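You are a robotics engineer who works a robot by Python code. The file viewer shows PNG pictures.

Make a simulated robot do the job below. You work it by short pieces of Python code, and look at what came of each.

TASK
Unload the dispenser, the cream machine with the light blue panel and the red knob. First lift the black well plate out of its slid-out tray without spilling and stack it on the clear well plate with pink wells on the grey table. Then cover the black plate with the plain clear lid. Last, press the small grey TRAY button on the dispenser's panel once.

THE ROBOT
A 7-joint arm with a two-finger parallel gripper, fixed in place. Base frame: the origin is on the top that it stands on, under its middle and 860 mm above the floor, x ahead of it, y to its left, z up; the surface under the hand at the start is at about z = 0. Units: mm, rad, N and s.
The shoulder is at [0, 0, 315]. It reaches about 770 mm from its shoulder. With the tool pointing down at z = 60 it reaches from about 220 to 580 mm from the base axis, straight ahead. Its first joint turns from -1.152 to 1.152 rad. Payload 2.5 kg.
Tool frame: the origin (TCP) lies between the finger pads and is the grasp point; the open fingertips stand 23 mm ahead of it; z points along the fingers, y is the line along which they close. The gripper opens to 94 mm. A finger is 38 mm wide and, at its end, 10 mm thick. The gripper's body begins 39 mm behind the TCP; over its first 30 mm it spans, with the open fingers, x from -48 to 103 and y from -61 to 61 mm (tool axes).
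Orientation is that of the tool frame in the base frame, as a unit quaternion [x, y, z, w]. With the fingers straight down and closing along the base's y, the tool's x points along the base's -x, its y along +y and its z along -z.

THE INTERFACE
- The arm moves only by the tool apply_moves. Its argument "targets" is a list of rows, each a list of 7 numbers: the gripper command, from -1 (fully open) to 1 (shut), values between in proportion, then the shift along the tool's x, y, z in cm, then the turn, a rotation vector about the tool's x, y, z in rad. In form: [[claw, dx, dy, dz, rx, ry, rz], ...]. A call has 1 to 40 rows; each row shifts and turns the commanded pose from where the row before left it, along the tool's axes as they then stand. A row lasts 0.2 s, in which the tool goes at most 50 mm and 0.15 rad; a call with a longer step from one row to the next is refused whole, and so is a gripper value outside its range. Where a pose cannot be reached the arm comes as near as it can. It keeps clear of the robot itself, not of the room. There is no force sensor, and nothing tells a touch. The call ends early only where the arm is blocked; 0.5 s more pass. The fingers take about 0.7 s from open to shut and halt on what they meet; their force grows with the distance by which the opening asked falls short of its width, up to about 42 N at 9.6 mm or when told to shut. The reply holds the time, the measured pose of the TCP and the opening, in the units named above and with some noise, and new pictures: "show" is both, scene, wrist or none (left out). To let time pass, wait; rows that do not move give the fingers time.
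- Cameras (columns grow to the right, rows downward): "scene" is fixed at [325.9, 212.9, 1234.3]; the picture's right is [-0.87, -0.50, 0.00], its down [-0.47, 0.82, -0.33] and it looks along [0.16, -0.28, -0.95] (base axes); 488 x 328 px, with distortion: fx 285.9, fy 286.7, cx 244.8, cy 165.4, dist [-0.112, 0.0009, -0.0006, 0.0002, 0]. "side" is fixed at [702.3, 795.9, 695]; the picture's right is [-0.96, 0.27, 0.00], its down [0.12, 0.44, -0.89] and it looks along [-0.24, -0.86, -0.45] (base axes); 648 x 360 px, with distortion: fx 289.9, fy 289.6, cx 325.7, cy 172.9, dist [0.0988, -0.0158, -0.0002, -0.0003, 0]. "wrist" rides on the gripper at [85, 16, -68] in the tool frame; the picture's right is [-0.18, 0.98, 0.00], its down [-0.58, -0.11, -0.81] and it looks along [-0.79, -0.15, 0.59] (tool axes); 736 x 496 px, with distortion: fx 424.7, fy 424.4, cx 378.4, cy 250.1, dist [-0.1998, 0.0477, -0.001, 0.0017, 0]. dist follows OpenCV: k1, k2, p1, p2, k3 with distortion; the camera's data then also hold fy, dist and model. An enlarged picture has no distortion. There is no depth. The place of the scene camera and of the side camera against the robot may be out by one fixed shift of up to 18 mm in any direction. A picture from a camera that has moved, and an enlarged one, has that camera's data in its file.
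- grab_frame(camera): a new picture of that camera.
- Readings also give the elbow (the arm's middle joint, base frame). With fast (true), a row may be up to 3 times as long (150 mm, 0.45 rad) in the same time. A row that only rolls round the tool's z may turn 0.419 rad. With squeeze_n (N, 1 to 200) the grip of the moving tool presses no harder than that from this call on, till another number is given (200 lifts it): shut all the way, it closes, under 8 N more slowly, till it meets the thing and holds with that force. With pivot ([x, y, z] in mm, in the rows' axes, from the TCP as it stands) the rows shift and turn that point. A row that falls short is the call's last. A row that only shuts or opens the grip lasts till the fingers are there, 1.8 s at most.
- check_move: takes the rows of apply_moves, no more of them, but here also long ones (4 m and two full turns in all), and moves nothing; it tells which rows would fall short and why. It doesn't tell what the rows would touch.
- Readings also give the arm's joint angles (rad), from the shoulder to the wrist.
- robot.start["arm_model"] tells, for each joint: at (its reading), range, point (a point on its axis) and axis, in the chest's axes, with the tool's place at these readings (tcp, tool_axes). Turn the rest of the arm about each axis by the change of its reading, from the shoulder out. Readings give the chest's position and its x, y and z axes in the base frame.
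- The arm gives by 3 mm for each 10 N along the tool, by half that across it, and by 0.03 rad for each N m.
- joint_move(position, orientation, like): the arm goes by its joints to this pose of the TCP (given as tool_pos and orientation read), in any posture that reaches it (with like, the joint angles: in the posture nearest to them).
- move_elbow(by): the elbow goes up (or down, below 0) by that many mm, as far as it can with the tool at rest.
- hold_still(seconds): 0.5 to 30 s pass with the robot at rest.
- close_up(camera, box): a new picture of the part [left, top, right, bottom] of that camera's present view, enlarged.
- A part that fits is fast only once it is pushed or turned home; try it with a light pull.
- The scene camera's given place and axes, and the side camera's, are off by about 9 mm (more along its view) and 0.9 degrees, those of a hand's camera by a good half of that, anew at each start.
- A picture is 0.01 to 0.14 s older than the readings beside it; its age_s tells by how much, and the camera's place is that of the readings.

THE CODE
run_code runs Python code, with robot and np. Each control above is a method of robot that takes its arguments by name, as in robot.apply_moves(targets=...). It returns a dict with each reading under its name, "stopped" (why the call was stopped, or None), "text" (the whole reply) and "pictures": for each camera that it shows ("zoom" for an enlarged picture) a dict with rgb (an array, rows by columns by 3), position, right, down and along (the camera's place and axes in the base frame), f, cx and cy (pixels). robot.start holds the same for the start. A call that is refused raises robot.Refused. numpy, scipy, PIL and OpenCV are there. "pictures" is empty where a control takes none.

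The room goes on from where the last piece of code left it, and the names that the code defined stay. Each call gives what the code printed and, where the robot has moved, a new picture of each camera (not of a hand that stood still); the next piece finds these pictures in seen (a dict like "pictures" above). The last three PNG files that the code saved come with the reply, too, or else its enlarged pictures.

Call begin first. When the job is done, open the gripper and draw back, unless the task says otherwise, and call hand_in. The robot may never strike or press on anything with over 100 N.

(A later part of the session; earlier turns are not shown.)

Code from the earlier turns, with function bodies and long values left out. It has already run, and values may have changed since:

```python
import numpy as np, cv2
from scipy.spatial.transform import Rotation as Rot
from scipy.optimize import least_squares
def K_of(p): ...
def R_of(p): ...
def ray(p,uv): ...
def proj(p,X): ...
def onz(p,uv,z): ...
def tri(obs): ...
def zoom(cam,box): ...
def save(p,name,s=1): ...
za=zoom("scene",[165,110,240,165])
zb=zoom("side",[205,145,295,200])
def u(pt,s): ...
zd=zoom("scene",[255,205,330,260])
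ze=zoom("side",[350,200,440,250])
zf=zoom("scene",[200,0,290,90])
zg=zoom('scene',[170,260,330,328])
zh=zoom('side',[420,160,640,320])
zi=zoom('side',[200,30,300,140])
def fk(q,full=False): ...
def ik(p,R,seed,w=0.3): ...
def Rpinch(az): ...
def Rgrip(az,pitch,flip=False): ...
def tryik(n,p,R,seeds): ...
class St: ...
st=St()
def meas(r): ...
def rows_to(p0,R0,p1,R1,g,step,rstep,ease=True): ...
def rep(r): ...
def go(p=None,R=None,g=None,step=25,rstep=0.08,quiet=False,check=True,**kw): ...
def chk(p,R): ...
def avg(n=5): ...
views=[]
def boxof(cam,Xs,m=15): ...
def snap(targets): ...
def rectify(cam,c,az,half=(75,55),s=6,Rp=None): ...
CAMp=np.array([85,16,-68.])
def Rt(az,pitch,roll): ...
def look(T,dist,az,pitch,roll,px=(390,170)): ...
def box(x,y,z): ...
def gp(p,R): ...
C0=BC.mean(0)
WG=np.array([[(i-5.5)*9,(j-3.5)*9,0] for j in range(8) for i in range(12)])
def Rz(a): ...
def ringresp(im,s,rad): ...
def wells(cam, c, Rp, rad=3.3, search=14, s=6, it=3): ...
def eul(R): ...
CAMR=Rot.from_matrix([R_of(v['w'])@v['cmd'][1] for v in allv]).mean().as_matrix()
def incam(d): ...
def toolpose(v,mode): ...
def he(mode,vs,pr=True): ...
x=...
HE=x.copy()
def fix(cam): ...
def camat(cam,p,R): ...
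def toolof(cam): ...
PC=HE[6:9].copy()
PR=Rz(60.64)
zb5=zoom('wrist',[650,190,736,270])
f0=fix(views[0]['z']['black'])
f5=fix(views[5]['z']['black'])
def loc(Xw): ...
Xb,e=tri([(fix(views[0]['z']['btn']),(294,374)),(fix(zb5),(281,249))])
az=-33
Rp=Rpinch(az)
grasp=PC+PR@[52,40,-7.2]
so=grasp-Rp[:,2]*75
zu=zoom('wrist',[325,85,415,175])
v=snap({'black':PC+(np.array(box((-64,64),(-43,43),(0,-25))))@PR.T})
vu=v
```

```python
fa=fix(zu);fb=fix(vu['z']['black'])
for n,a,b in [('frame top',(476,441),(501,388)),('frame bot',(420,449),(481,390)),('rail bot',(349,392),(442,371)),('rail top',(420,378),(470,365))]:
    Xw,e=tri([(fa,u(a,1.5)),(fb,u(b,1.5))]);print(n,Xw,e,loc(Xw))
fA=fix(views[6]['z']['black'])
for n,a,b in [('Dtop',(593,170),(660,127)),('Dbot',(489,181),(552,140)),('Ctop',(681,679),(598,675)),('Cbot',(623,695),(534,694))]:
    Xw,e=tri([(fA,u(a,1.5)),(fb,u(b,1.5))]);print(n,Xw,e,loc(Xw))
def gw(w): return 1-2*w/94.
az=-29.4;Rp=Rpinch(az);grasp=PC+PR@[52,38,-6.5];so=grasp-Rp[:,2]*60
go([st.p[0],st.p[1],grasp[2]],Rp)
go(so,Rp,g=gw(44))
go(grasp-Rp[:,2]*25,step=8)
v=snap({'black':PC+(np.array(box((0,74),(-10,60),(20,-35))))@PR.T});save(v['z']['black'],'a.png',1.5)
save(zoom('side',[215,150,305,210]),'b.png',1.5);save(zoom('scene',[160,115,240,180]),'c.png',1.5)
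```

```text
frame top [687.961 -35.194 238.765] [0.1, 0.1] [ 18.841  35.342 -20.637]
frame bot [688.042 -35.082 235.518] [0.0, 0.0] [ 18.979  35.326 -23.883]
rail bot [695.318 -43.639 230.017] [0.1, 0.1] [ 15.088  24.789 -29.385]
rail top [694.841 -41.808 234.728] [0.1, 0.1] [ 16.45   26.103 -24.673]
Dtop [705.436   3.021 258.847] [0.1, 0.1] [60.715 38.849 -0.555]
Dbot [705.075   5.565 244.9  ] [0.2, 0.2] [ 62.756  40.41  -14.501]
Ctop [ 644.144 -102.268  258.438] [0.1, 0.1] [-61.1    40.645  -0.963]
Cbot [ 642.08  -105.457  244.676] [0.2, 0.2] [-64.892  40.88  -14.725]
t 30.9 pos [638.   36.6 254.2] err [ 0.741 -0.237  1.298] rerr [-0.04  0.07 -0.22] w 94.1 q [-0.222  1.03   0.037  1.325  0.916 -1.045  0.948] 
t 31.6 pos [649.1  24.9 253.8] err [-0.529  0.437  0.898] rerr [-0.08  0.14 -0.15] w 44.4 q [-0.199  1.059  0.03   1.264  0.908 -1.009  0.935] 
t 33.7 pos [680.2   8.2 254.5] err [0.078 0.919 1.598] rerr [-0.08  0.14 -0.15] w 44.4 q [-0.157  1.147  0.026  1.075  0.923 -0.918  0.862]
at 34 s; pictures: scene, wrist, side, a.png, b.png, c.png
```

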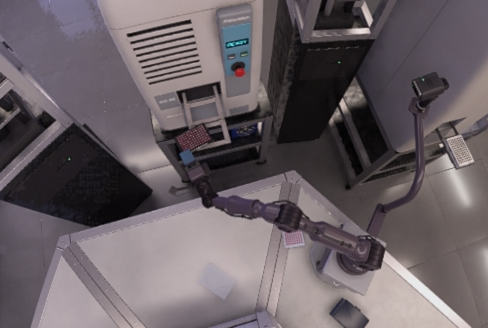

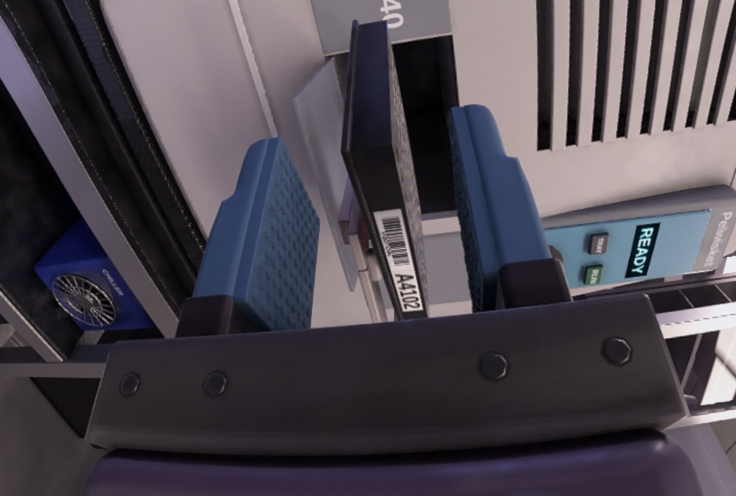

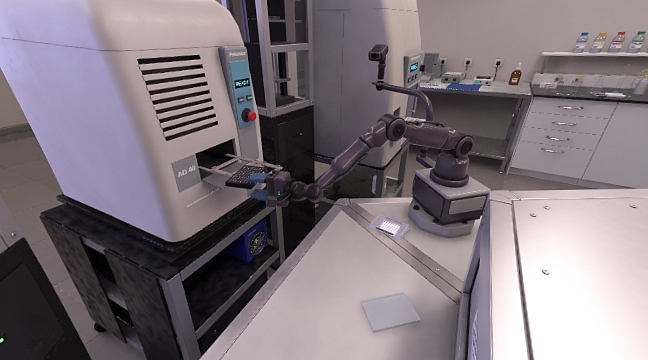

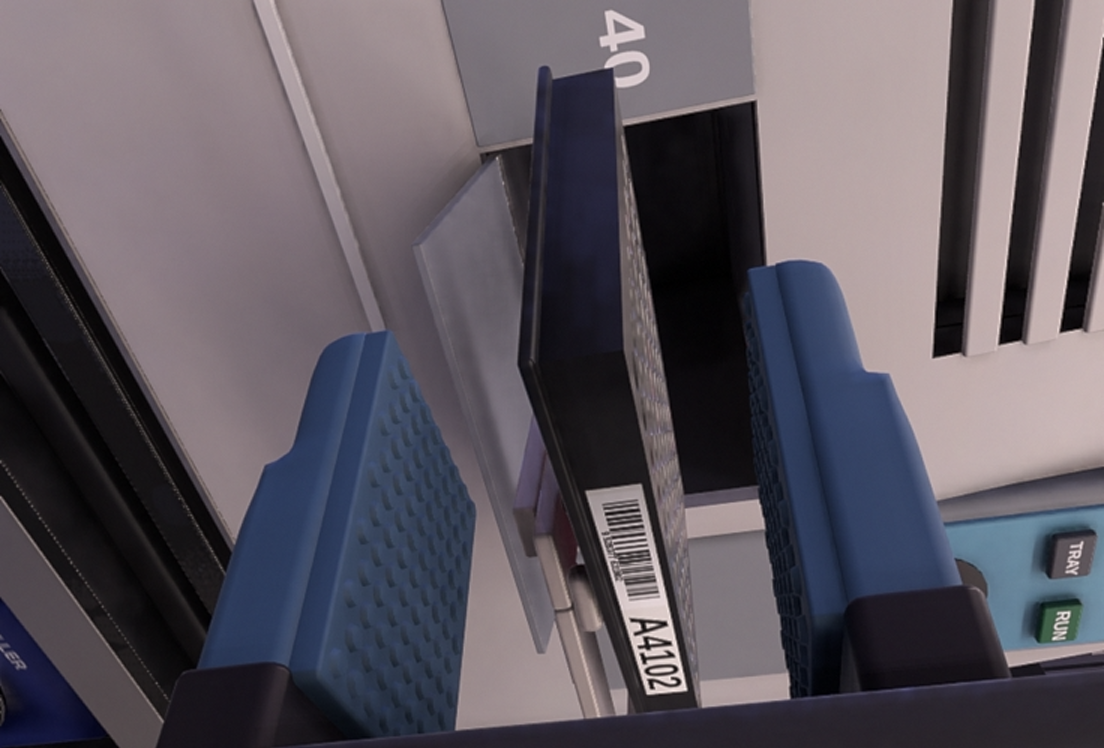

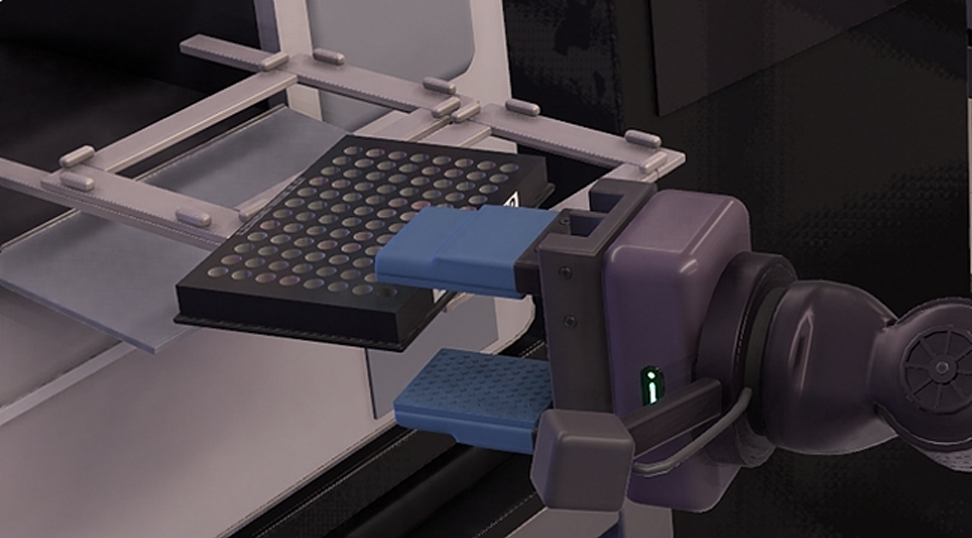

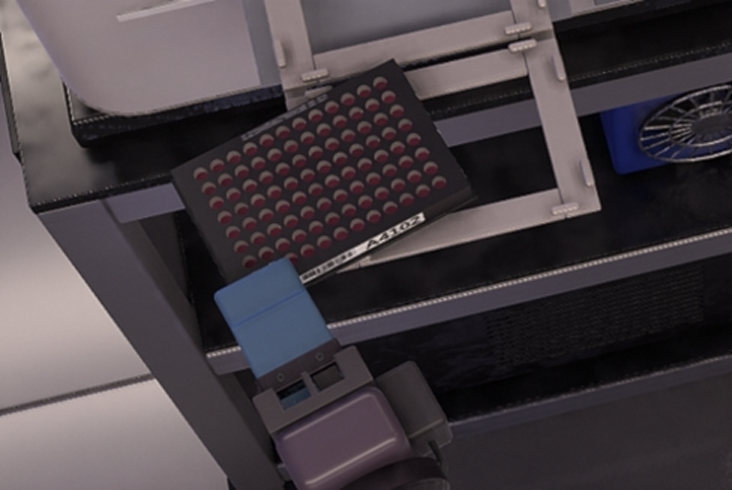

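```python
da=wells(za,C0,Rz(61),s=4);db=wells(zb,C0,Rz(61),s=4)
print(len(da['idx']),da['err'],da['c'],eul(da['R']));print(len(db['idx']),db['err'],db['c'],eul(db['R']))
def mk(cam,x):
    o=dict(cam);o['position']=cam['position']+x[:3];o['right'],o['down'],o['along']=R_of(cam)@Rot.from_rotvec(x[3:6]).as_matrix().T;return o
WB=PC+WG@PR.T
known=[(WB[da['idx']][::8],da['uv'][::8],za,0),(WB[db['idx']][::8],db['uv'][::8],zb,1),([Xb],[u((396,427),2)],zf,0),([Xb],[u((589,452),2)],zi,1)]
pairs=[(zd,u(a,2),ze,u(b,2),z) for a,b,z in [((331,152),(281,382),None),((393,506),(727,565),None),((627,473),(856,396),None),((283,414),(537,582),1.)]]
pairs+=[(zg,u((632,532),2),zh,u((523,139),2),None),(zg,u((581,261),2),zh,u((250,517),2),1.),(zg,u((640,276),2),zh,u((289,493),2),1.),(zg,u((614,648),2),zh,u((611,178),2),None)]
def fcal(x):
    out=[x[:3]/12,x[3:6]/.012,x[6:9]/12,x[9:12]/.012]
    for Xs,uv,cam,k in known: out.append((proj(mk(cam,x[6*k:6*k+6]),Xs)-np.array(uv)).ravel()/1.5)
    for a,ua,b,ub,z in pairs:
        A,B=mk(a,x[:6]),mk(b,x[6:]);Xw,_=tri([(A,ua),(B,ub)]);out+=[(proj(A,Xw)[0]-ua)/1.5,(proj(B,Xw)[0]-ub)/1.5]
        if z is not None: out.append([(Xw[2]-z)/1.5])
    return np.concatenate(out)
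s=least_squares(fcal,np.zeros(12),x_scale=[1,1,1,.001,.001,.001]*2);FX=s.x;print(FX[:3],np.degrees(FX[3:6]),FX[6:9],np.degrees(FX[9:]),np.abs(s.fun[12:]).max())
fs=lambda c:mk(c,FX[:6]);fd=lambda c:mk(c,FX[6:])
for a,ua,b,ub,z in pairs: print(tri([(fs(a),ua),(fd(b),ub)]))
hc=tri([(fs(zg),pairs[4][1]),(fd(zh),pairs[4][3])])[0]
e1=onz(fd(zh),u((515,715),2),hc[2]);e1b=onz(fs(zg),u((240,652),2),hc[2]);print(e1,e1b,np.degrees(np.arctan2(*(e1-hc)[1::-1])),np.degrees(np.arctan2(*(e1b-hc)[1::-1])))
for pt in [(700,246),(756,212),(745,492),(1097,202)]: print('rivet',onz(fd(zh),u(pt,2),hc[2]))
```

```text
96 0.040052357573940156 [709.048 -69.631 274.564] [60.345 -0.262  0.352]
96 0.06761553867867015 [722.618 -68.499 268.223] [61.237 -0.25  -0.228]
[ -1.81   -2.411 -10.718] [0.134 0.028 0.282] [-2.145  3.847 -5.148] [ 0.081  0.354 -0.553] 0.7257842363213752
(array([287.974, -20.623,   0.45 ]), [0.1, 0.1])
(array([209.733,  79.154,   0.817]), [0.2, 0.2])
(array([142.601,  26.668,   0.786]), [0.1, 0.1])
(array([258.522,  71.039,  -0.089]), [0.1, 0.1])
(array([160.525, 326.608, 337.882]), [0.6, 0.6])
(array([206.034, 245.081,   1.534]), [0.2, 0.2])
(array([166.961, 232.998,   1.282]), [0.1, 0.1])
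(array([146.389, 371.171, 338.459]), [0.7, 0.7])
[416.144 605.31  337.882] [293.642 460.432 337.882] 47.473587196765536 45.15155838230475
rivet [154.112 428.649 337.882]
rivet [103.822 413.518 337.882]
rivet [270.253 553.744 337.882]
rivet [-64.52  451.154 337.882]
at 34 s; pictures: none, as the robot has not moved
```

```python
def row(p0,R0,p1,R1,g): return [float(g)]+list(map(float,R0.T@(np.array(p1)-p0)/10))+list(map(float,Rot.from_matrix(R0.T@R1).as_rotvec()))
def chkpath(W):
    rows=[];p,R=st.p,st.R
    for p1,R1 in W: p1=np.array(p1,float);rows.append(row(p,R,p1,R1,st.g));p,R=p1,R1
    r=robot.check_move(targets=rows);print(r['text']);return r
def pinch_wrist(w,az): 
    R=Rpinch(az);return np.array(w)+171*R[:,2],R
Wc=[(grasp,Rp),(grasp+[0,0,40],Rp),(grasp+[-80,45,110],Rp),pinch_wrist([460,140,390],0),pinch_wrist([440,180,390],40),pinch_wrist([440,220,390],80),pinch_wrist([440,250,390],120),pinch_wrist([440,280,390],160),([247.3,365.4,390],Rpinch(160)),([247.3,365.4,345],Rpinch(160))]
r=chkpath(Wc);print(r.keys())
q=np.array(st.last['joint angles'])
for p,R in Wc:
    q,e=ik(p,R,q);print(np.round(p),q,round(e,1),fk(q,True)[2][3].round())
```

```text
every row is in reach
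dict_keys(['stopped', 'text', 'every row is in reach', 'pictures'])
[702.  -5. 253.] [-0.129  1.222  0.027  0.919  0.941 -0.849  0.803] 0.0 [289.  38. 392.]
[702.  -5. 293.] [-0.124  1.137  0.038  0.947  0.98  -0.821  0.734] 0.0 [281.  36. 416.]
[622.  40. 363.] [-0.21   0.766  0.07   1.417  1.011 -0.969  0.768] 0.0 [222.  49. 512.]
[631. 140. 390.] [-0.145  0.706  0.226  1.443  0.515 -0.68   1.003] 0.0 [212.  37. 526.]
[571. 290. 390.] [ 0.112  0.822  0.783  1.473 -0.409 -0.476  1.386] 0.0 [234.  -7. 505.]
[470. 388. 390.] [-0.113  0.801  0.563  1.38  -1.47  -0.788  2.428] 0.0 [228.  41. 507.]
[355. 398. 390.] [-0.201  0.839  0.534  1.295 -1.893 -1.344  2.679] 0.0 [231.  61. 498.]
[279. 338. 390.] [-0.254  0.901  0.572  1.195 -2.206 -1.93   2.717] 0.0 [238.  77. 483.]
[247. 365. 390.] [-0.305  0.869  0.591  1.267 -2.18  -1.838  2.7  ] 0.0 [228.  88. 491.]
[247. 365. 345.] [-0.316  0.94   0.564  1.296 -2.229 -1.805  2.606] 0.0 [239.  93. 473.]
at 34 s; pictures: scene, wrist, side
```

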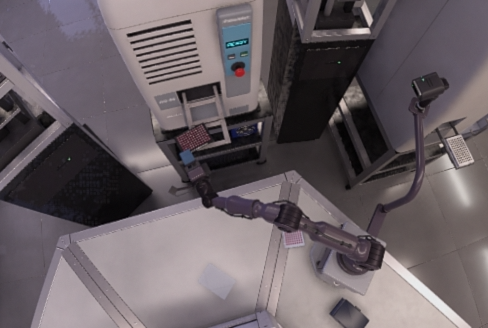

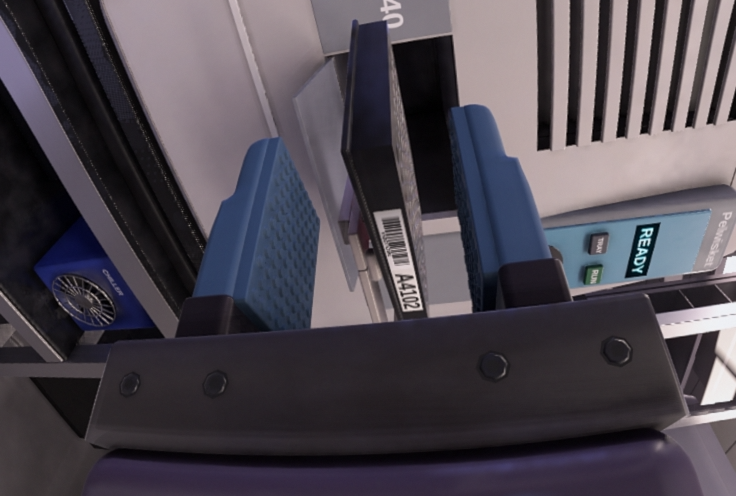

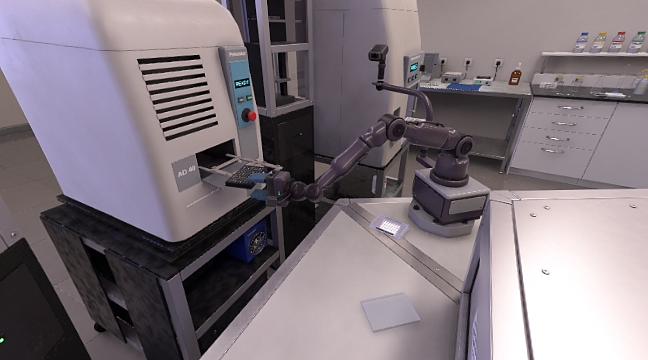

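```python
go(so,step=15)
go(grasp+[-80,45,110],Rp,g=-1)
for p,R in Wc[3:8]: go(p+[0,0,30],R,step=30,rstep=0.1)
print(st.last['elbow'])
```

```text
t 35.9 pos [649.6  26.1 253.3] err [-0.029  1.637  0.398] rerr [-0.08  0.14 -0.15] w 44.4 q [-0.197  1.059  0.033  1.264  0.906 -1.009  0.934] 
t 38.2 pos [621.8  40.1 364.1] err [-0.102  0.091  1.198] rerr [-0.08  0.14 -0.15] w 94.1 q [-0.216  0.766  0.065  1.414  1.021 -0.969  0.761] 
t 40.5 pos [631.1 140.4 422. ] err [0.1 0.4 2. ] rerr [-0.23 -0.11 -0.11] w 94.1 q [-0.185  0.656  0.169  1.41   0.586 -0.607  0.962] 
t 43.2 pos [570.7 290.3 421.5] err [-0.294  0.383  1.5  ] rerr [-0.07 -0.15  0.13] w 94.1 q [ 0.051  0.731  0.679  1.442 -0.464 -0.435  1.553] 
t 45.8 pos [471.2 389.5 422. ] err [1.506 1.098 2.   ] rerr [-0.23  0.18 -0.06] w 94.1 q [ 0.099  0.911  0.993  1.346 -1.833 -0.548  2.573] 
t 48.4 pos [354.2 398.8 420. ] err [-0.3   0.71  0.  ] rerr [-0.11 -0.2   0.16] w 94.1 q [-0.007  0.934  0.948  1.26  -2.203 -1.173  2.852] 
t 51.0 pos [279.3 340.1 421. ] err [-0.013  1.615  1.   ] rerr [-0.11  0.02  0.19] w 94.1 q [-0.112  0.969  0.911  1.155 -2.37  -1.836  2.899] 
[252.5, 48.6, 471.0]
at 51 s; pictures: scene, wrist, side
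```

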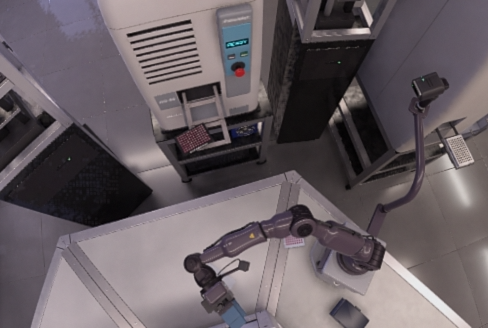

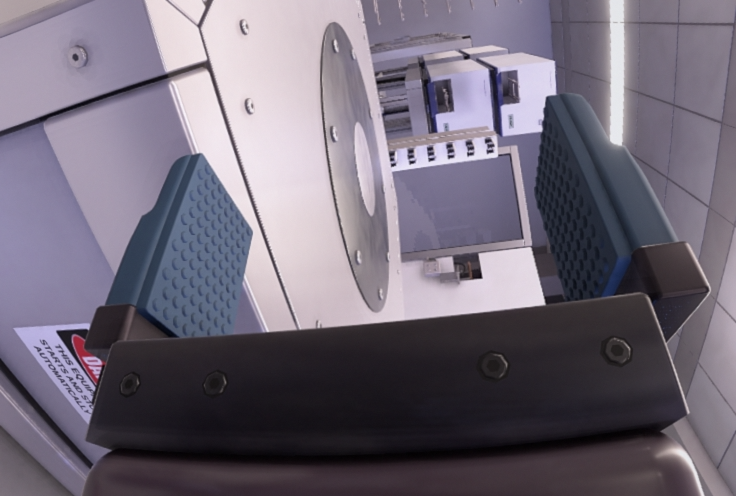

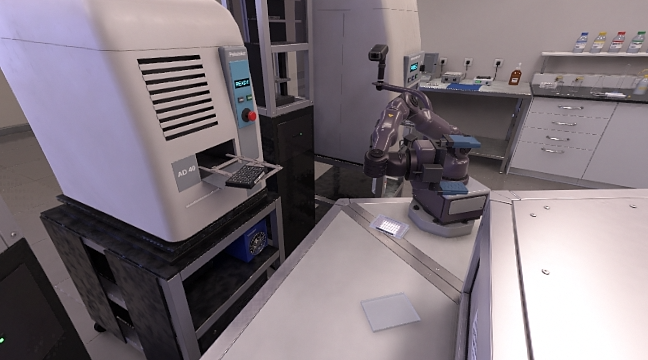

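```python
h1=zoom('wrist',[130,0,400,180]);save(h1,'a.png',1.5);h1w=robot.grab_frame(camera='wrist')['pictures']['wrist']
go([st.p[0],st.p[1],345])
robot.hold_still(seconds=0.5)
h2=zoom('wrist',[230,0,500,180]);save(h2,'b.png',1.5);h2b=zoom('wrist',[230,150,500,330]);save(h2b,'c.png',1.5)
print(toolof(h1)[0],toolof(h2)[0],st.p)
```

```text
t 52.6 pos [279.7 339.1 344.8] err [ 0.387  0.615 -0.2  ] rerr [-0.13 -0.09  0.08] w 94.1 q [-0.117  1.073  0.855  1.223 -2.459 -1.784  2.744] 
[278.294 339.315 420.245] [279.249 337.332 345.734] [279.313 338.485 345.   ]
at 53 s; pictures: scene, wrist, side, a.png, b.png, c.png
```

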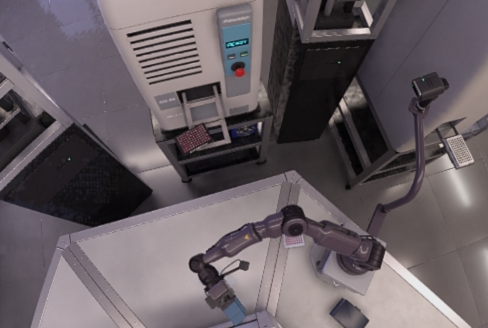

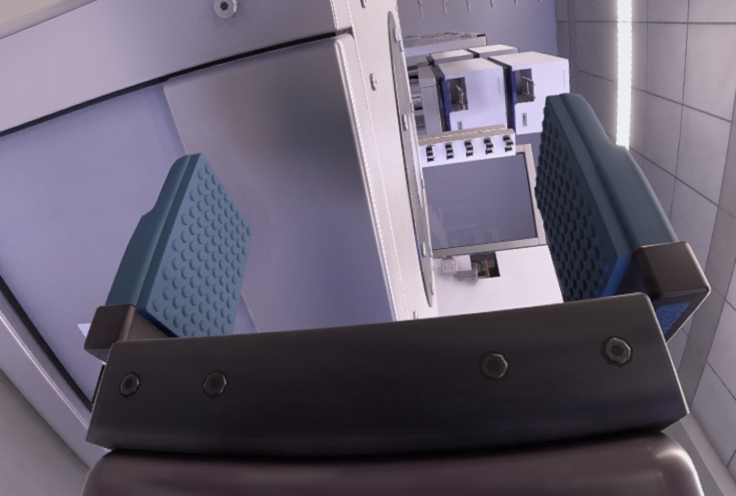

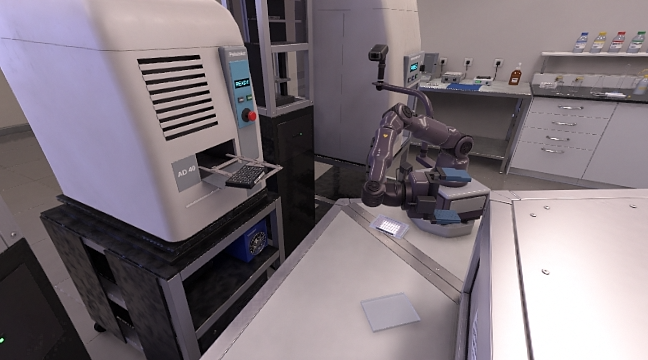

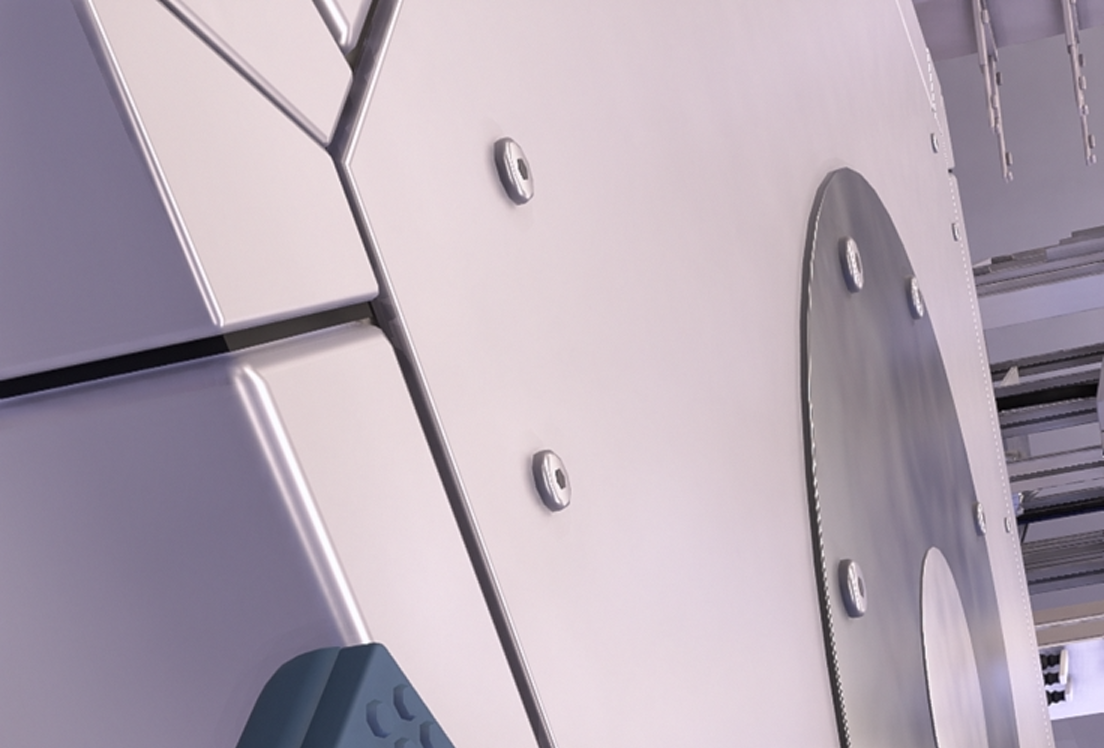

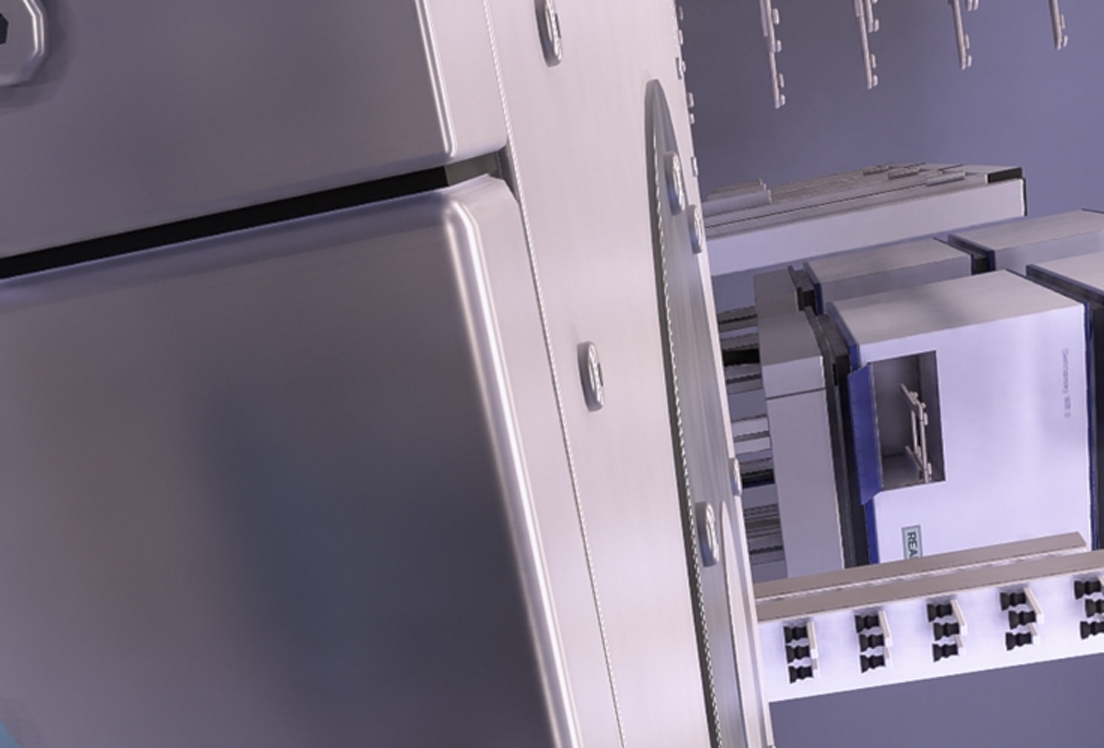

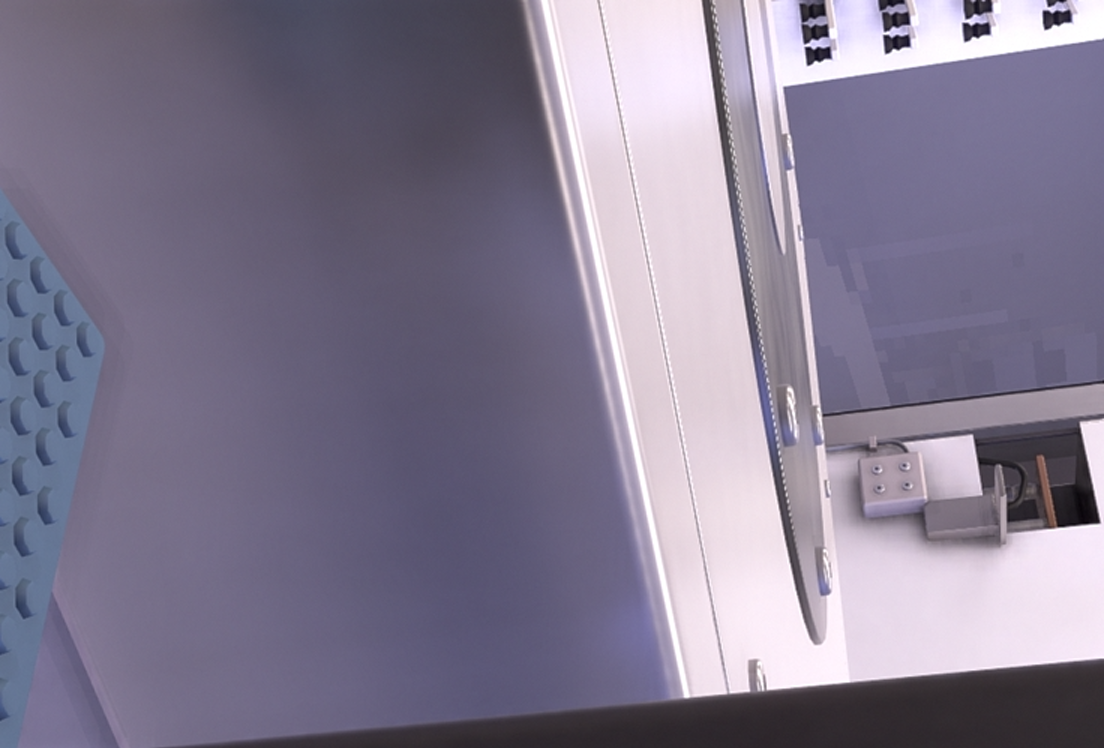

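```python
A,B=fix(h1),fix(h2)
def sn(P): d=np.array(P)[:2]-[160.5,326.6];return np.array([d@[.7071,.7071],d@[-.7071,.7071]])
for n,a,b in [('rivet1',(524,168),(557,24)),('rivet2',(560,479),(598,374)),('edge corner',(223,328),(454,158)),('inner',(378,295),(505,146)),('disc',(860,587),(714,533))]:
    Xw,e=tri([(A,u(a,1.5)),(B,u(b,1.5))]);print(n,Xw,e,sn(Xw))
for z in (338,339):
    print([sn(onz(A,u(p,1.5),z)) for p in [(256,380),(362,640),(95,5),(218,320)]], sn(onz(fix(h1w),(262,332),z)))
    print([sn(onz(B,u(p,1.5),z)) for p in [(470,240),(572,740)]],[sn(onz(fix(h2b),u(p,1.5),z)) for p in [(545,5),(683,690)]])
```

```text
rivet1 [106.442 411.785 336.742] [0.2, 0.2] [22.01  98.459]
rivet2 [157.604 427.105 336.519] [0.1, 0.1] [69.02  73.115]
edge corner [189.926 352.721 333.744] [0.1, 0.1] [39.277 -2.337]
inner [160.989 379.865 333.705] [0.1, 0.1] [38.01  37.318]
disc [ 67.724 609.365 341.228] [0.2, 0.2] [134.342 265.545]
[array([45.187, -7.074]), array([75.205, -6.436]), array([ 9.84 , -9.223]), array([38.775, -9.755])] [173.004  -8.328]
[array([ 46.251, -28.425]), array([ 92.52 , -27.262])] [array([ 81.136, -26.477]), array([159.86 , -25.413])]
[array([45.184, -8.762]), array([74.898, -8.131]), array([ 10.194, -10.89 ]), array([ 38.837, -11.416])] [171.707 -10.003]
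[array([ 46.162, -34.495]), array([ 90.526, -33.381])] [array([ 79.611, -32.628]), array([155.095, -31.607])]
at 53 s; pictures: none, as the robot has not moved
```

```python
HUBZ=333.7
go([st.p[0],st.p[1],410],quiet=True)
for p,R in Wc[3:7][::-1]: go(p+[0,0,20],R,step=35,rstep=0.12,quiet=True)
go(grasp+[-80,45,110],Rp,g=gw(44),step=35,rstep=0.12)
go(grasp-Rp[:,2]*90,Rp)
go(grasp-Rp[:,2]*25,step=15)
go(grasp-[0,0,0.7],step=6)
go(g=gw(26))
robot.hold_still(seconds=0.5)
zq=zoom('wrist',[270,60,510,330]);save(zq,'a.png',1.5);print(toolof(zq)[0],st.p)
save(zoom('side',[215,150,305,210]),'b.png',1.5);save(zoom('scene',[160,115,240,180]),'c.png',1.5)
```

```text
t 66.6 pos [622.   41.1 362.9] err [ 0.098  1.091 -0.002] rerr [ 0.04 -0.07  0.15] w 44.3 q [-0.202  0.766  0.084  1.415  1.005 -0.972  0.764] 
t 68.8 pos [624.7  40.8 252.6] err [ 1.207  1.61  -0.302] rerr [ 0.04 -0.07  0.15] w 44.3 q [-0.213  0.998  0.065  1.398  0.887 -1.086  0.979] 
t 70.9 pos [681.6   8.2 253.3] err [1.478 0.919 0.398] rerr [ 0.04 -0.07  0.15] w 44.3 q [-0.145  1.145  0.051  1.082  0.897 -0.925  0.867] 
t 72.8 pos [699.8  -5.  251.4] err [-2.102 -0.009 -0.802] rerr [0.07 0.04 0.04] w 44.3 q [-0.119  1.22   0.052  0.93   0.92  -0.86   0.803] 
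t 73.4 pos [700.4  -4.4 253. ] err [-1.502  0.591  0.798] rerr [0.07 0.04 0.04] w 26.5 q [-0.119  1.216  0.052  0.93   0.922 -0.859  0.803] 
[699.425  -4.375 251.93 ] [701.902  -4.991 252.202]
at 74 s; pictures: scene, wrist, side, a.png, b.png, c.png
```

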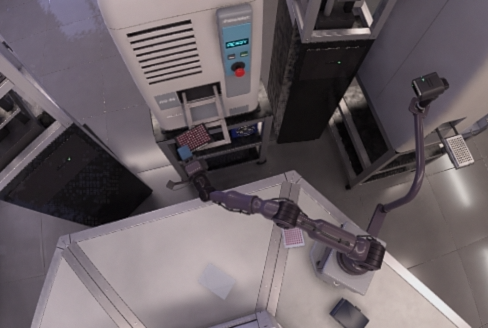

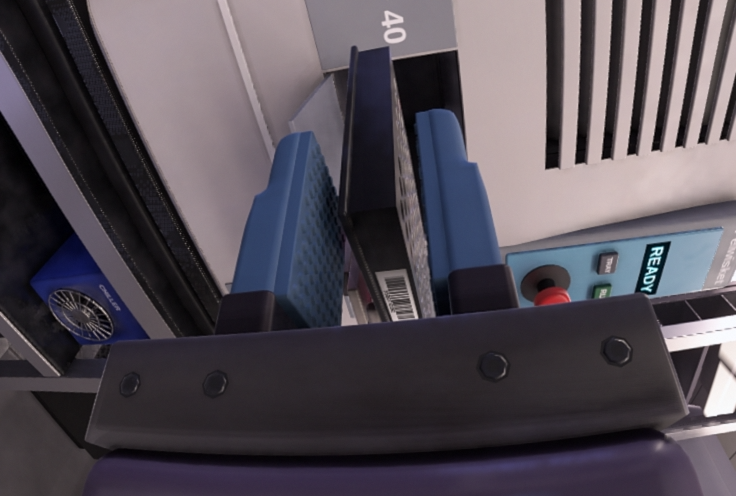

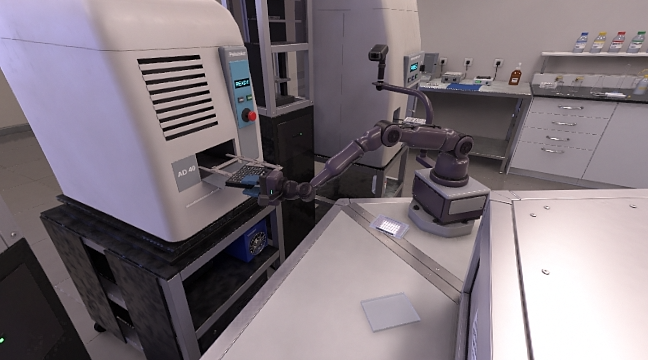

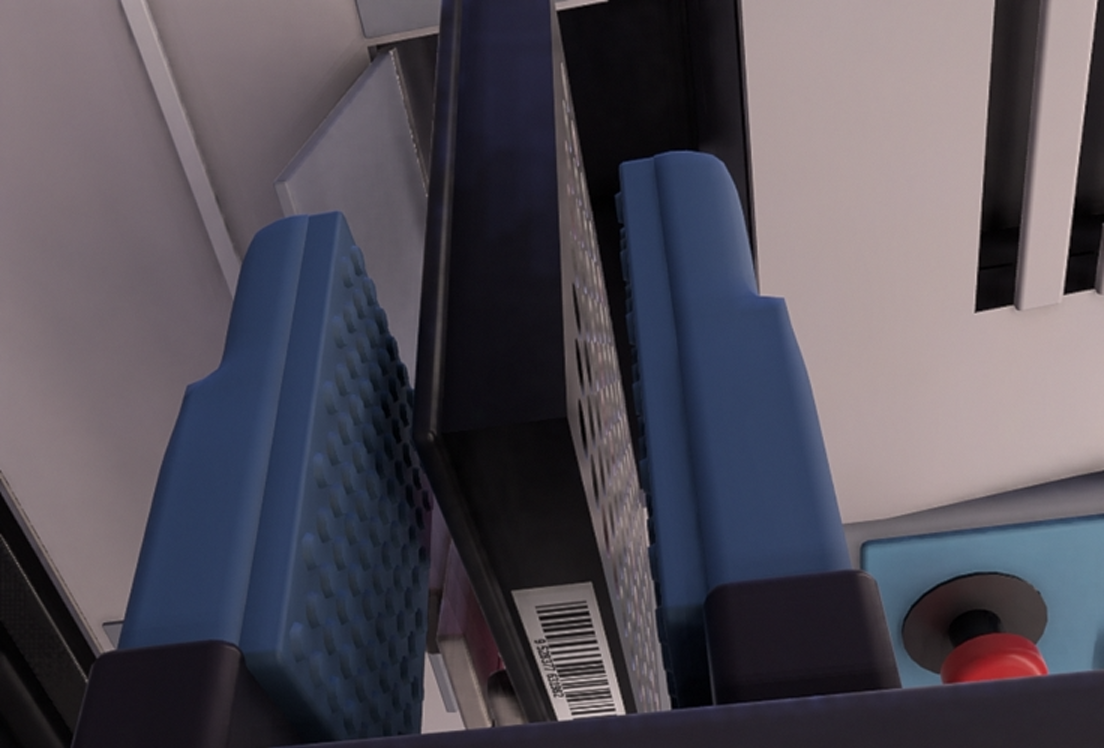

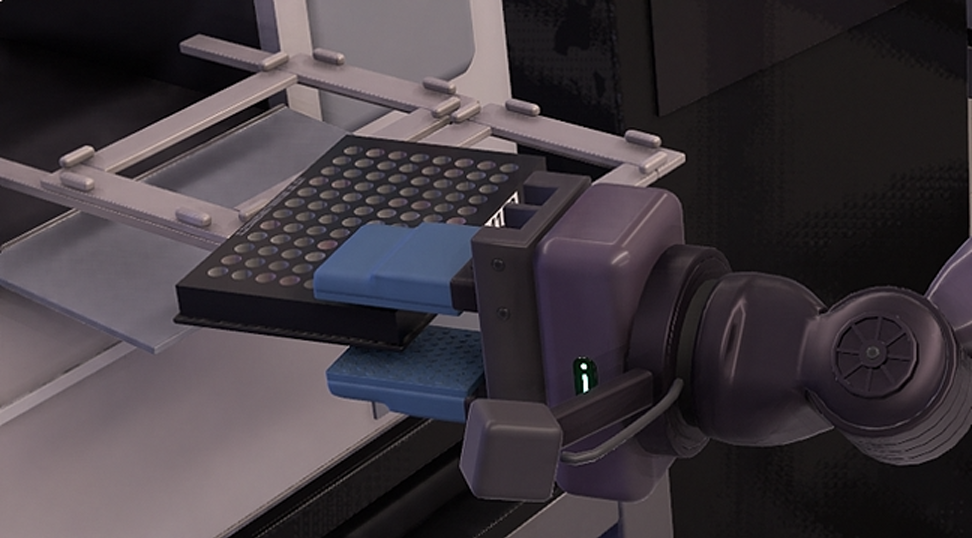

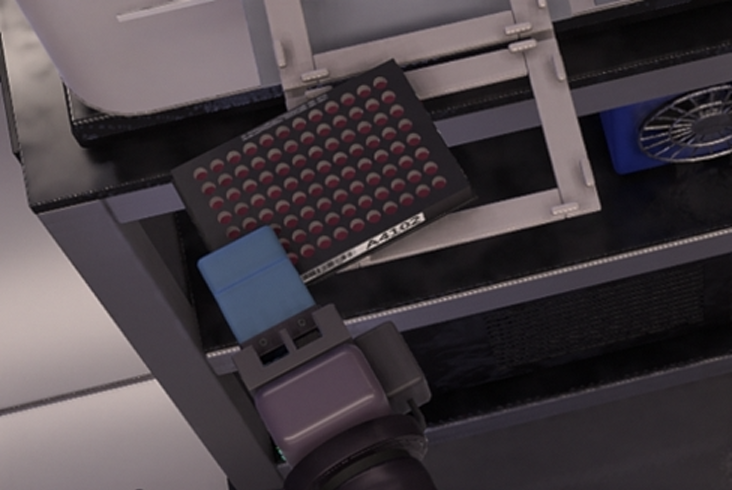

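```python
def tcam(cam): return camat(cam,np.zeros(3),np.eye(3))
def onplane(cam,uv,ax,val):
    o,v=ray(cam,uv);return o+v*(val-o[ax])/v[ax]
T=tcam(zq)
print('fingers',[onplane(T,u(p,1.5),0,19) for p in [(341,212),(278,654),(621,164),(652,600)]])
print('top',[onplane(T,u(p,1.5),0,9.6) for p in [(567,418),(552,5)]])
print('bot',[onplane(T,u(p,1.5),0,11.7) for p in [(414,436),(441,5)]])
```

```text
fingers [array([ 19.   , -14.113,  21.961]), array([ 19.   , -14.185, -28.722]), array([19.   , 13.936, 22.203]), array([ 19.   ,  13.135, -27.54 ])]
top [array([ 9.6  ,  6.49 , -0.908]), array([ 9.6  ,  6.769, 70.988])]
bot [array([11.7  , -7.307, -2.539]), array([11.7  , -7.553, 72.253])]
at 74 s; pictures: none, as the robot has not moved
```

```python
go(st.p+st.R[:,2]*2)
go(g=gw(19))
go(g=1,squeeze_n=6)
rep(robot.hold_still(seconds=1.0))
go(g=1,squeeze_n=20)
go(g=1,squeeze_n=200)
rep(robot.hold_still(seconds=0.5))
go(st.p+[0,0,8],step=2.5)
robot.hold_still(seconds=1)
zq=zoom('wrist',[270,30,510,330]);save(zq,'a.png',1.5);print(toolof(zq)[0],st.p)
save(zoom('side',[215,150,305,210]),'b.png',1.5)
d=wells(fd(zoom('side',[205,145,295,200])),PC+[0,0,8],PR,s=4,search=4);print(len(d['idx']),d['err'],d['c'],eul(d['R']))
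d=wells(fd(zb),PC,PR,s=4,search=4);print(len(d['idx']),d['err'],d['c'],eul(d['R']))
```

```text
t 74.4 pos [703.5  -5.5 252.8] err [-0.144  0.473  0.598] rerr [0.07 0.04 0.04] w 26.5 q [-0.117  1.229  0.054  0.906  0.927 -0.852  0.789] 
t 75.0 pos [703.5  -5.5 252.7] err [-0.144  0.473  0.498] rerr [0.07 0.04 0.04] w 19.1 q [-0.117  1.229  0.054  0.906  0.927 -0.852  0.789] 
t 75.8 pos [703.5  -5.5 252.6] err [-0.144  0.473  0.398] rerr [0.07 0.04 0.04] w 14.3 q [-0.117  1.229  0.054  0.906  0.927 -0.852  0.791] 
t 76.8 pos [703.5  -5.5 252.6] err [-0.144  0.473  0.398] rerr [0.07 0.04 0.04] w 14.3 q [-0.117  1.229  0.054  0.906  0.927 -0.852  0.791] 
t 77.5 pos [703.5  -5.5 252.5] err [-0.144  0.473  0.298] rerr [ 0.04 -0.07  0.15] w 13.7 q [-0.117  1.23   0.054  0.906  0.927 -0.852  0.791] 
t 77.8 pos [703.5  -5.5 252.5] err [-0.144  0.473  0.298] rerr [ 0.04 -0.07  0.15] w 13.8 q [-0.117  1.23   0.054  0.906  0.927 -0.852  0.791] 
t 78.3 pos [703.5  -5.5 252.5] err [-0.144  0.473  0.298] rerr [ 0.04 -0.07  0.15] w 13.7 q [-0.117  1.23   0.054  0.906  0.927 -0.852  0.791] 
t 80.0 pos [704.4  -5.4 261.2] err [0.756 0.573 0.998] rerr [0.18 0.01 0.15] w 13.7 q [-0.115  1.211  0.058  0.913  0.934 -0.846  0.778] 
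[701.495  -3.757 259.782] [703.644  -5.973 260.202]
81 0.07546564823446696 [709.499 -64.435 269.021] [60.641 -0.341  0.215]
96 0.06786433254696789 [709.486 -64.225 261.748] [60.68  -0.148  0.122]
at 81 s; pictures: scene, wrist, side, a.png, b.png
```

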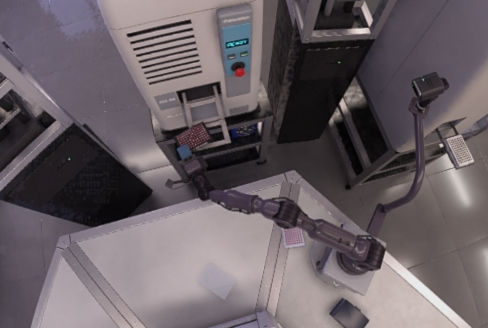

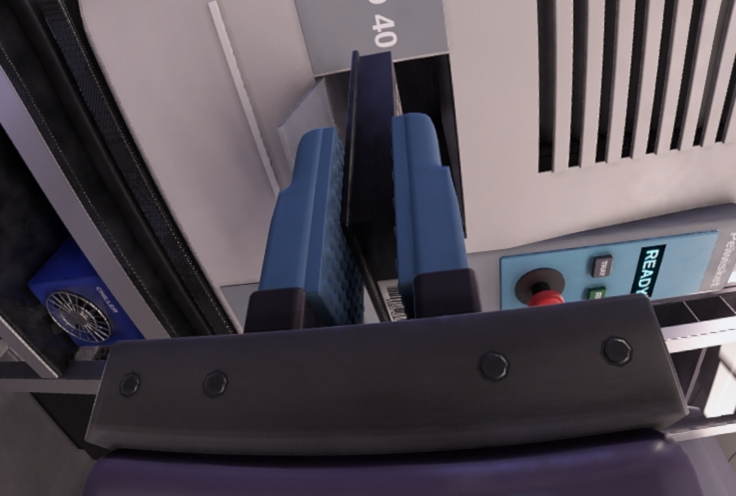

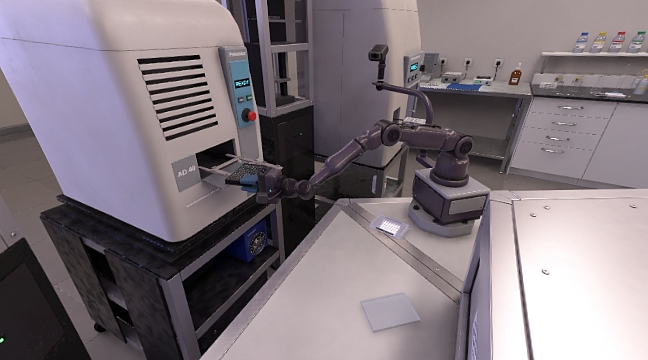

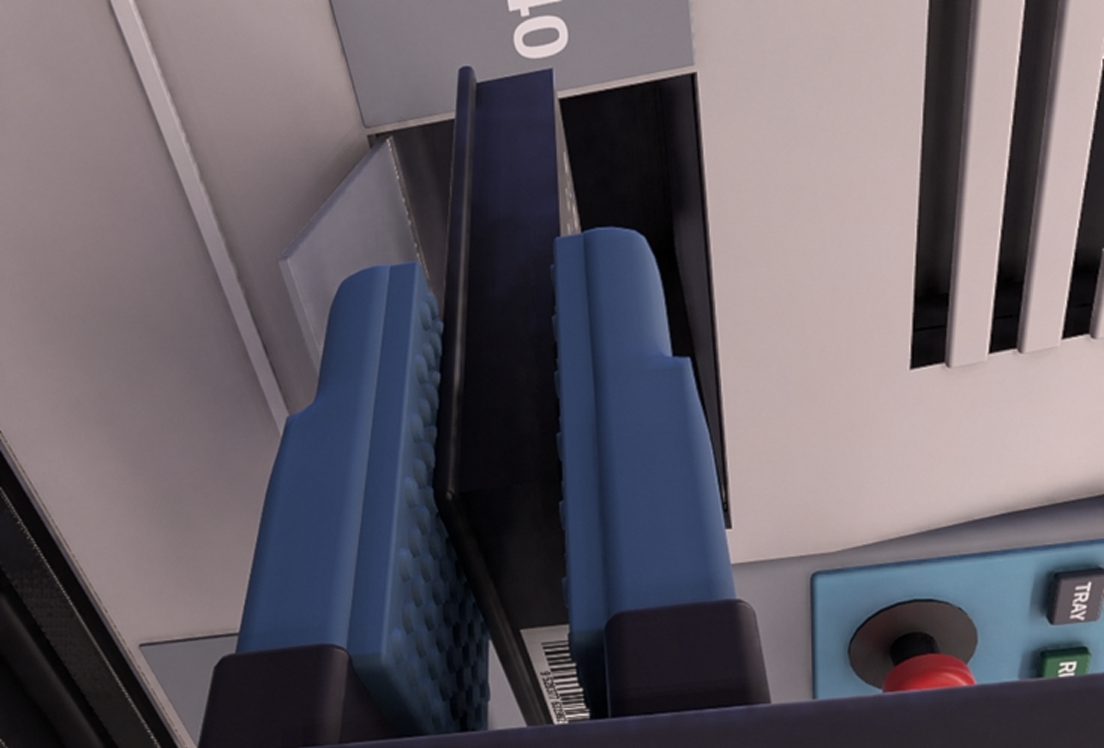

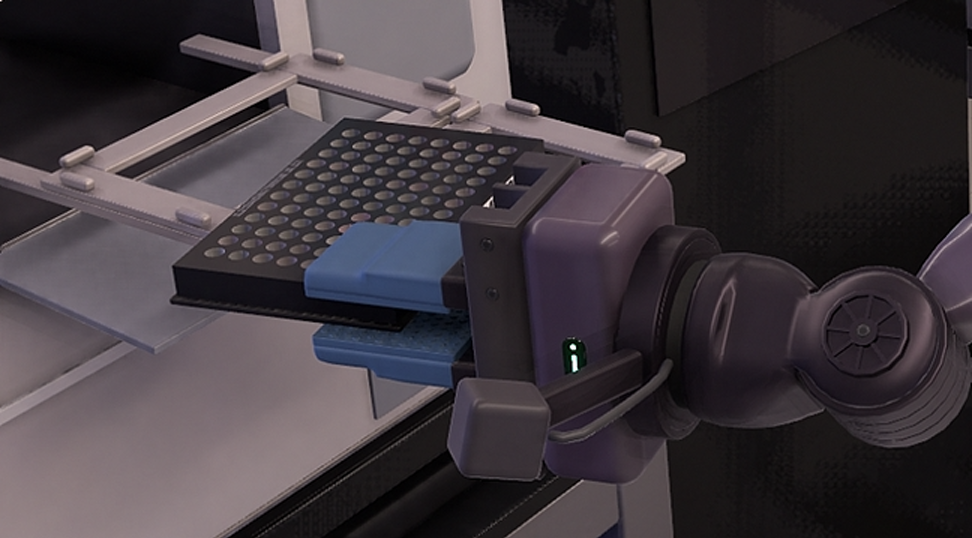

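```python
go(st.p+[0,0,40],step=8)
go(grasp+[-80,45,110],Rp,step=12)
p,R=Wc[3];go(p,R,step=15,rstep=0.04)
p,R=Wc[4];go(p,R,step=15,rstep=0.045)
zq2=zoom('wrist',[270,30,510,330]);save(zq2,'a.png',1.5)
```

```text
t 83.1 pos [702.5  -3.9 300.5] err [-1.144  2.073  0.298] rerr [0.18 0.01 0.15] w 13.7 q [-0.11   1.124  0.07   0.946  0.972 -0.822  0.712] 
t 86.4 pos [621.   39.7 362.8] err [-0.902 -0.309 -0.102] rerr [0.18 0.01 0.15] w 13.7 q [-0.19   0.764  0.101  1.419  0.998 -0.979  0.764] 
t 90.0 pos [631.  141.  390.8] err [0.  1.  0.8] rerr [-0.23  0.    0.  ] w 13.7 q [-0.166  0.703  0.199  1.443  0.522 -0.675  1.011] 
t 94.5 pos [570.7 290.3 390.5] err [-0.294  0.383  0.5  ] rerr [ 0.11 -0.14 -0.16] w 13.7 q [ 0.007  0.761  0.607  1.473 -0.454 -0.518  1.559]
at 94 s; pictures: scene, wrist, side, a.png
```

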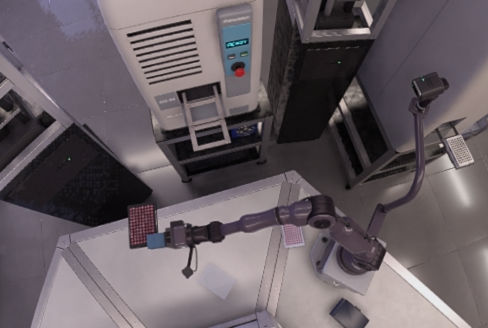

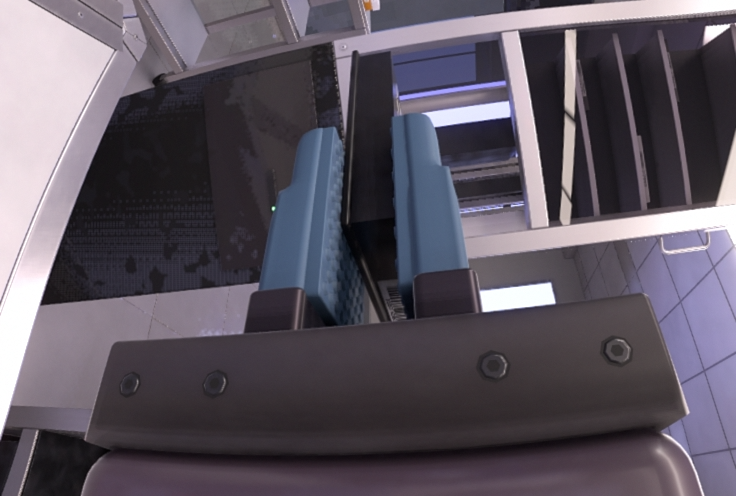

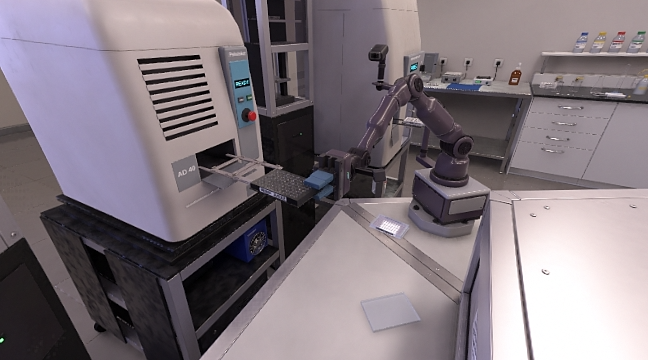

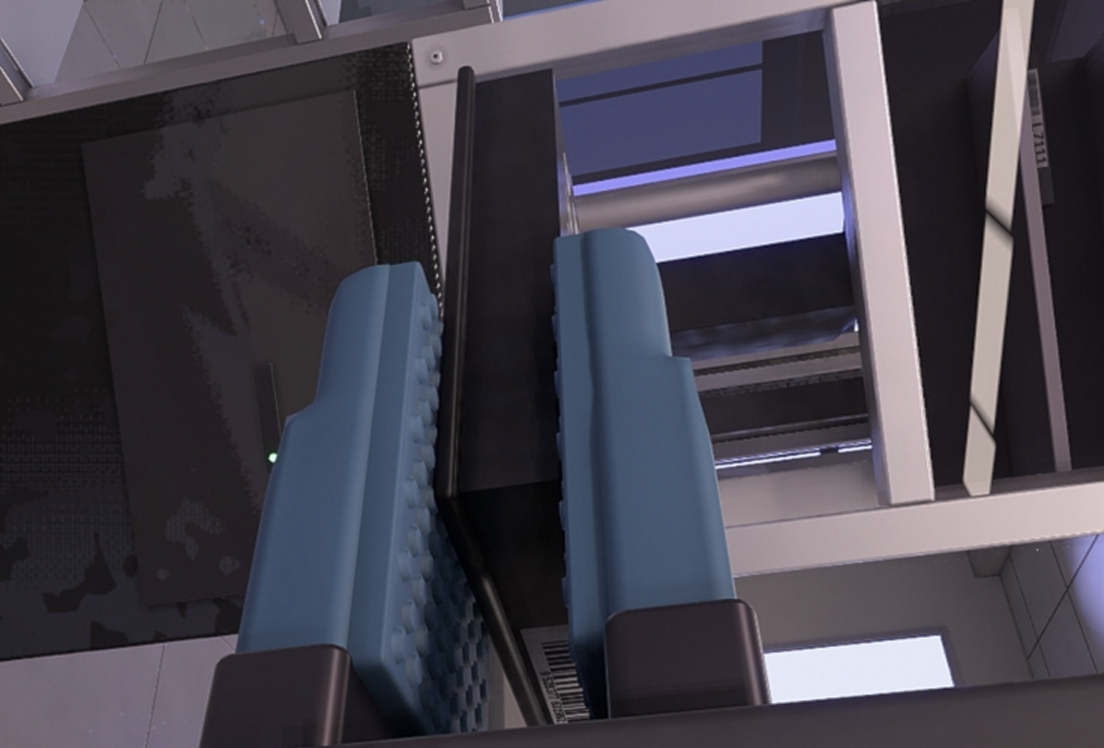

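```python
def fromsn(s,n,z): return np.array([160.5+.7071*(s-n),326.6+.7071*(s+n),z])
for p,R in Wc[5:8]: go(p,R,step=15,rstep=0.045)
go(fromsn(89,-36,385),step=8)
go(fromsn(89,-36,366),step=5)
robot.hold_still(seconds=.5)
zq=zoom('wrist',[200,20,510,330]);save(zq,'a.png',1.5);print(toolof(zq)[0],st.p,sn(toolof(zq)[0]))
zs=zoom('side',[440,140,580,230]);save(zs,'b.png',2)
save(zoom('scene',[190,280,280,328]),'c.png',2)
```

```text
t 98.8 pos [469.4 389.2 390.5] err [-0.294  0.798  0.5  ] rerr [ 0.1   0.24 -0.14] w 13.7 q [ 0.047  0.906  0.867  1.381 -1.66  -0.623  2.426] 
t 103.0 pos [355.7 399.1 390.8] err [1.2  1.01 0.8 ] rerr [-0.28  0.09 -0.34] w 13.7 q [-0.063  0.922  0.808  1.293 -2.094 -1.211  2.747] 
t 107.3 pos [278.9 339.6 389.8] err [-0.413  1.115 -0.2  ] rerr [-0.05  0.07 -0.44] w 13.7 q [-0.133  0.981  0.827  1.197 -2.361 -1.829  2.806] 
t 109.6 pos [248.9 365.3 386.1] err [0.013 1.224 1.1  ] rerr [-0.21  0.15 -0.39] w 13.7 q [-0.185  0.956  0.829  1.269 -2.334 -1.737  2.777] 
t 111.4 pos [249.5 364.6 366.7] err [0.613 0.524 0.7  ] rerr [-0.05  0.07 -0.44] w 13.7 q [-0.192  0.981  0.808  1.285 -2.351 -1.726  2.735] 
[246.931 365.19  366.021] [248.887 364.076 366.   ] [ 88.402 -33.828]
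at 112 s; pictures: scene, wrist, side, a.png, b.png, c.png
```

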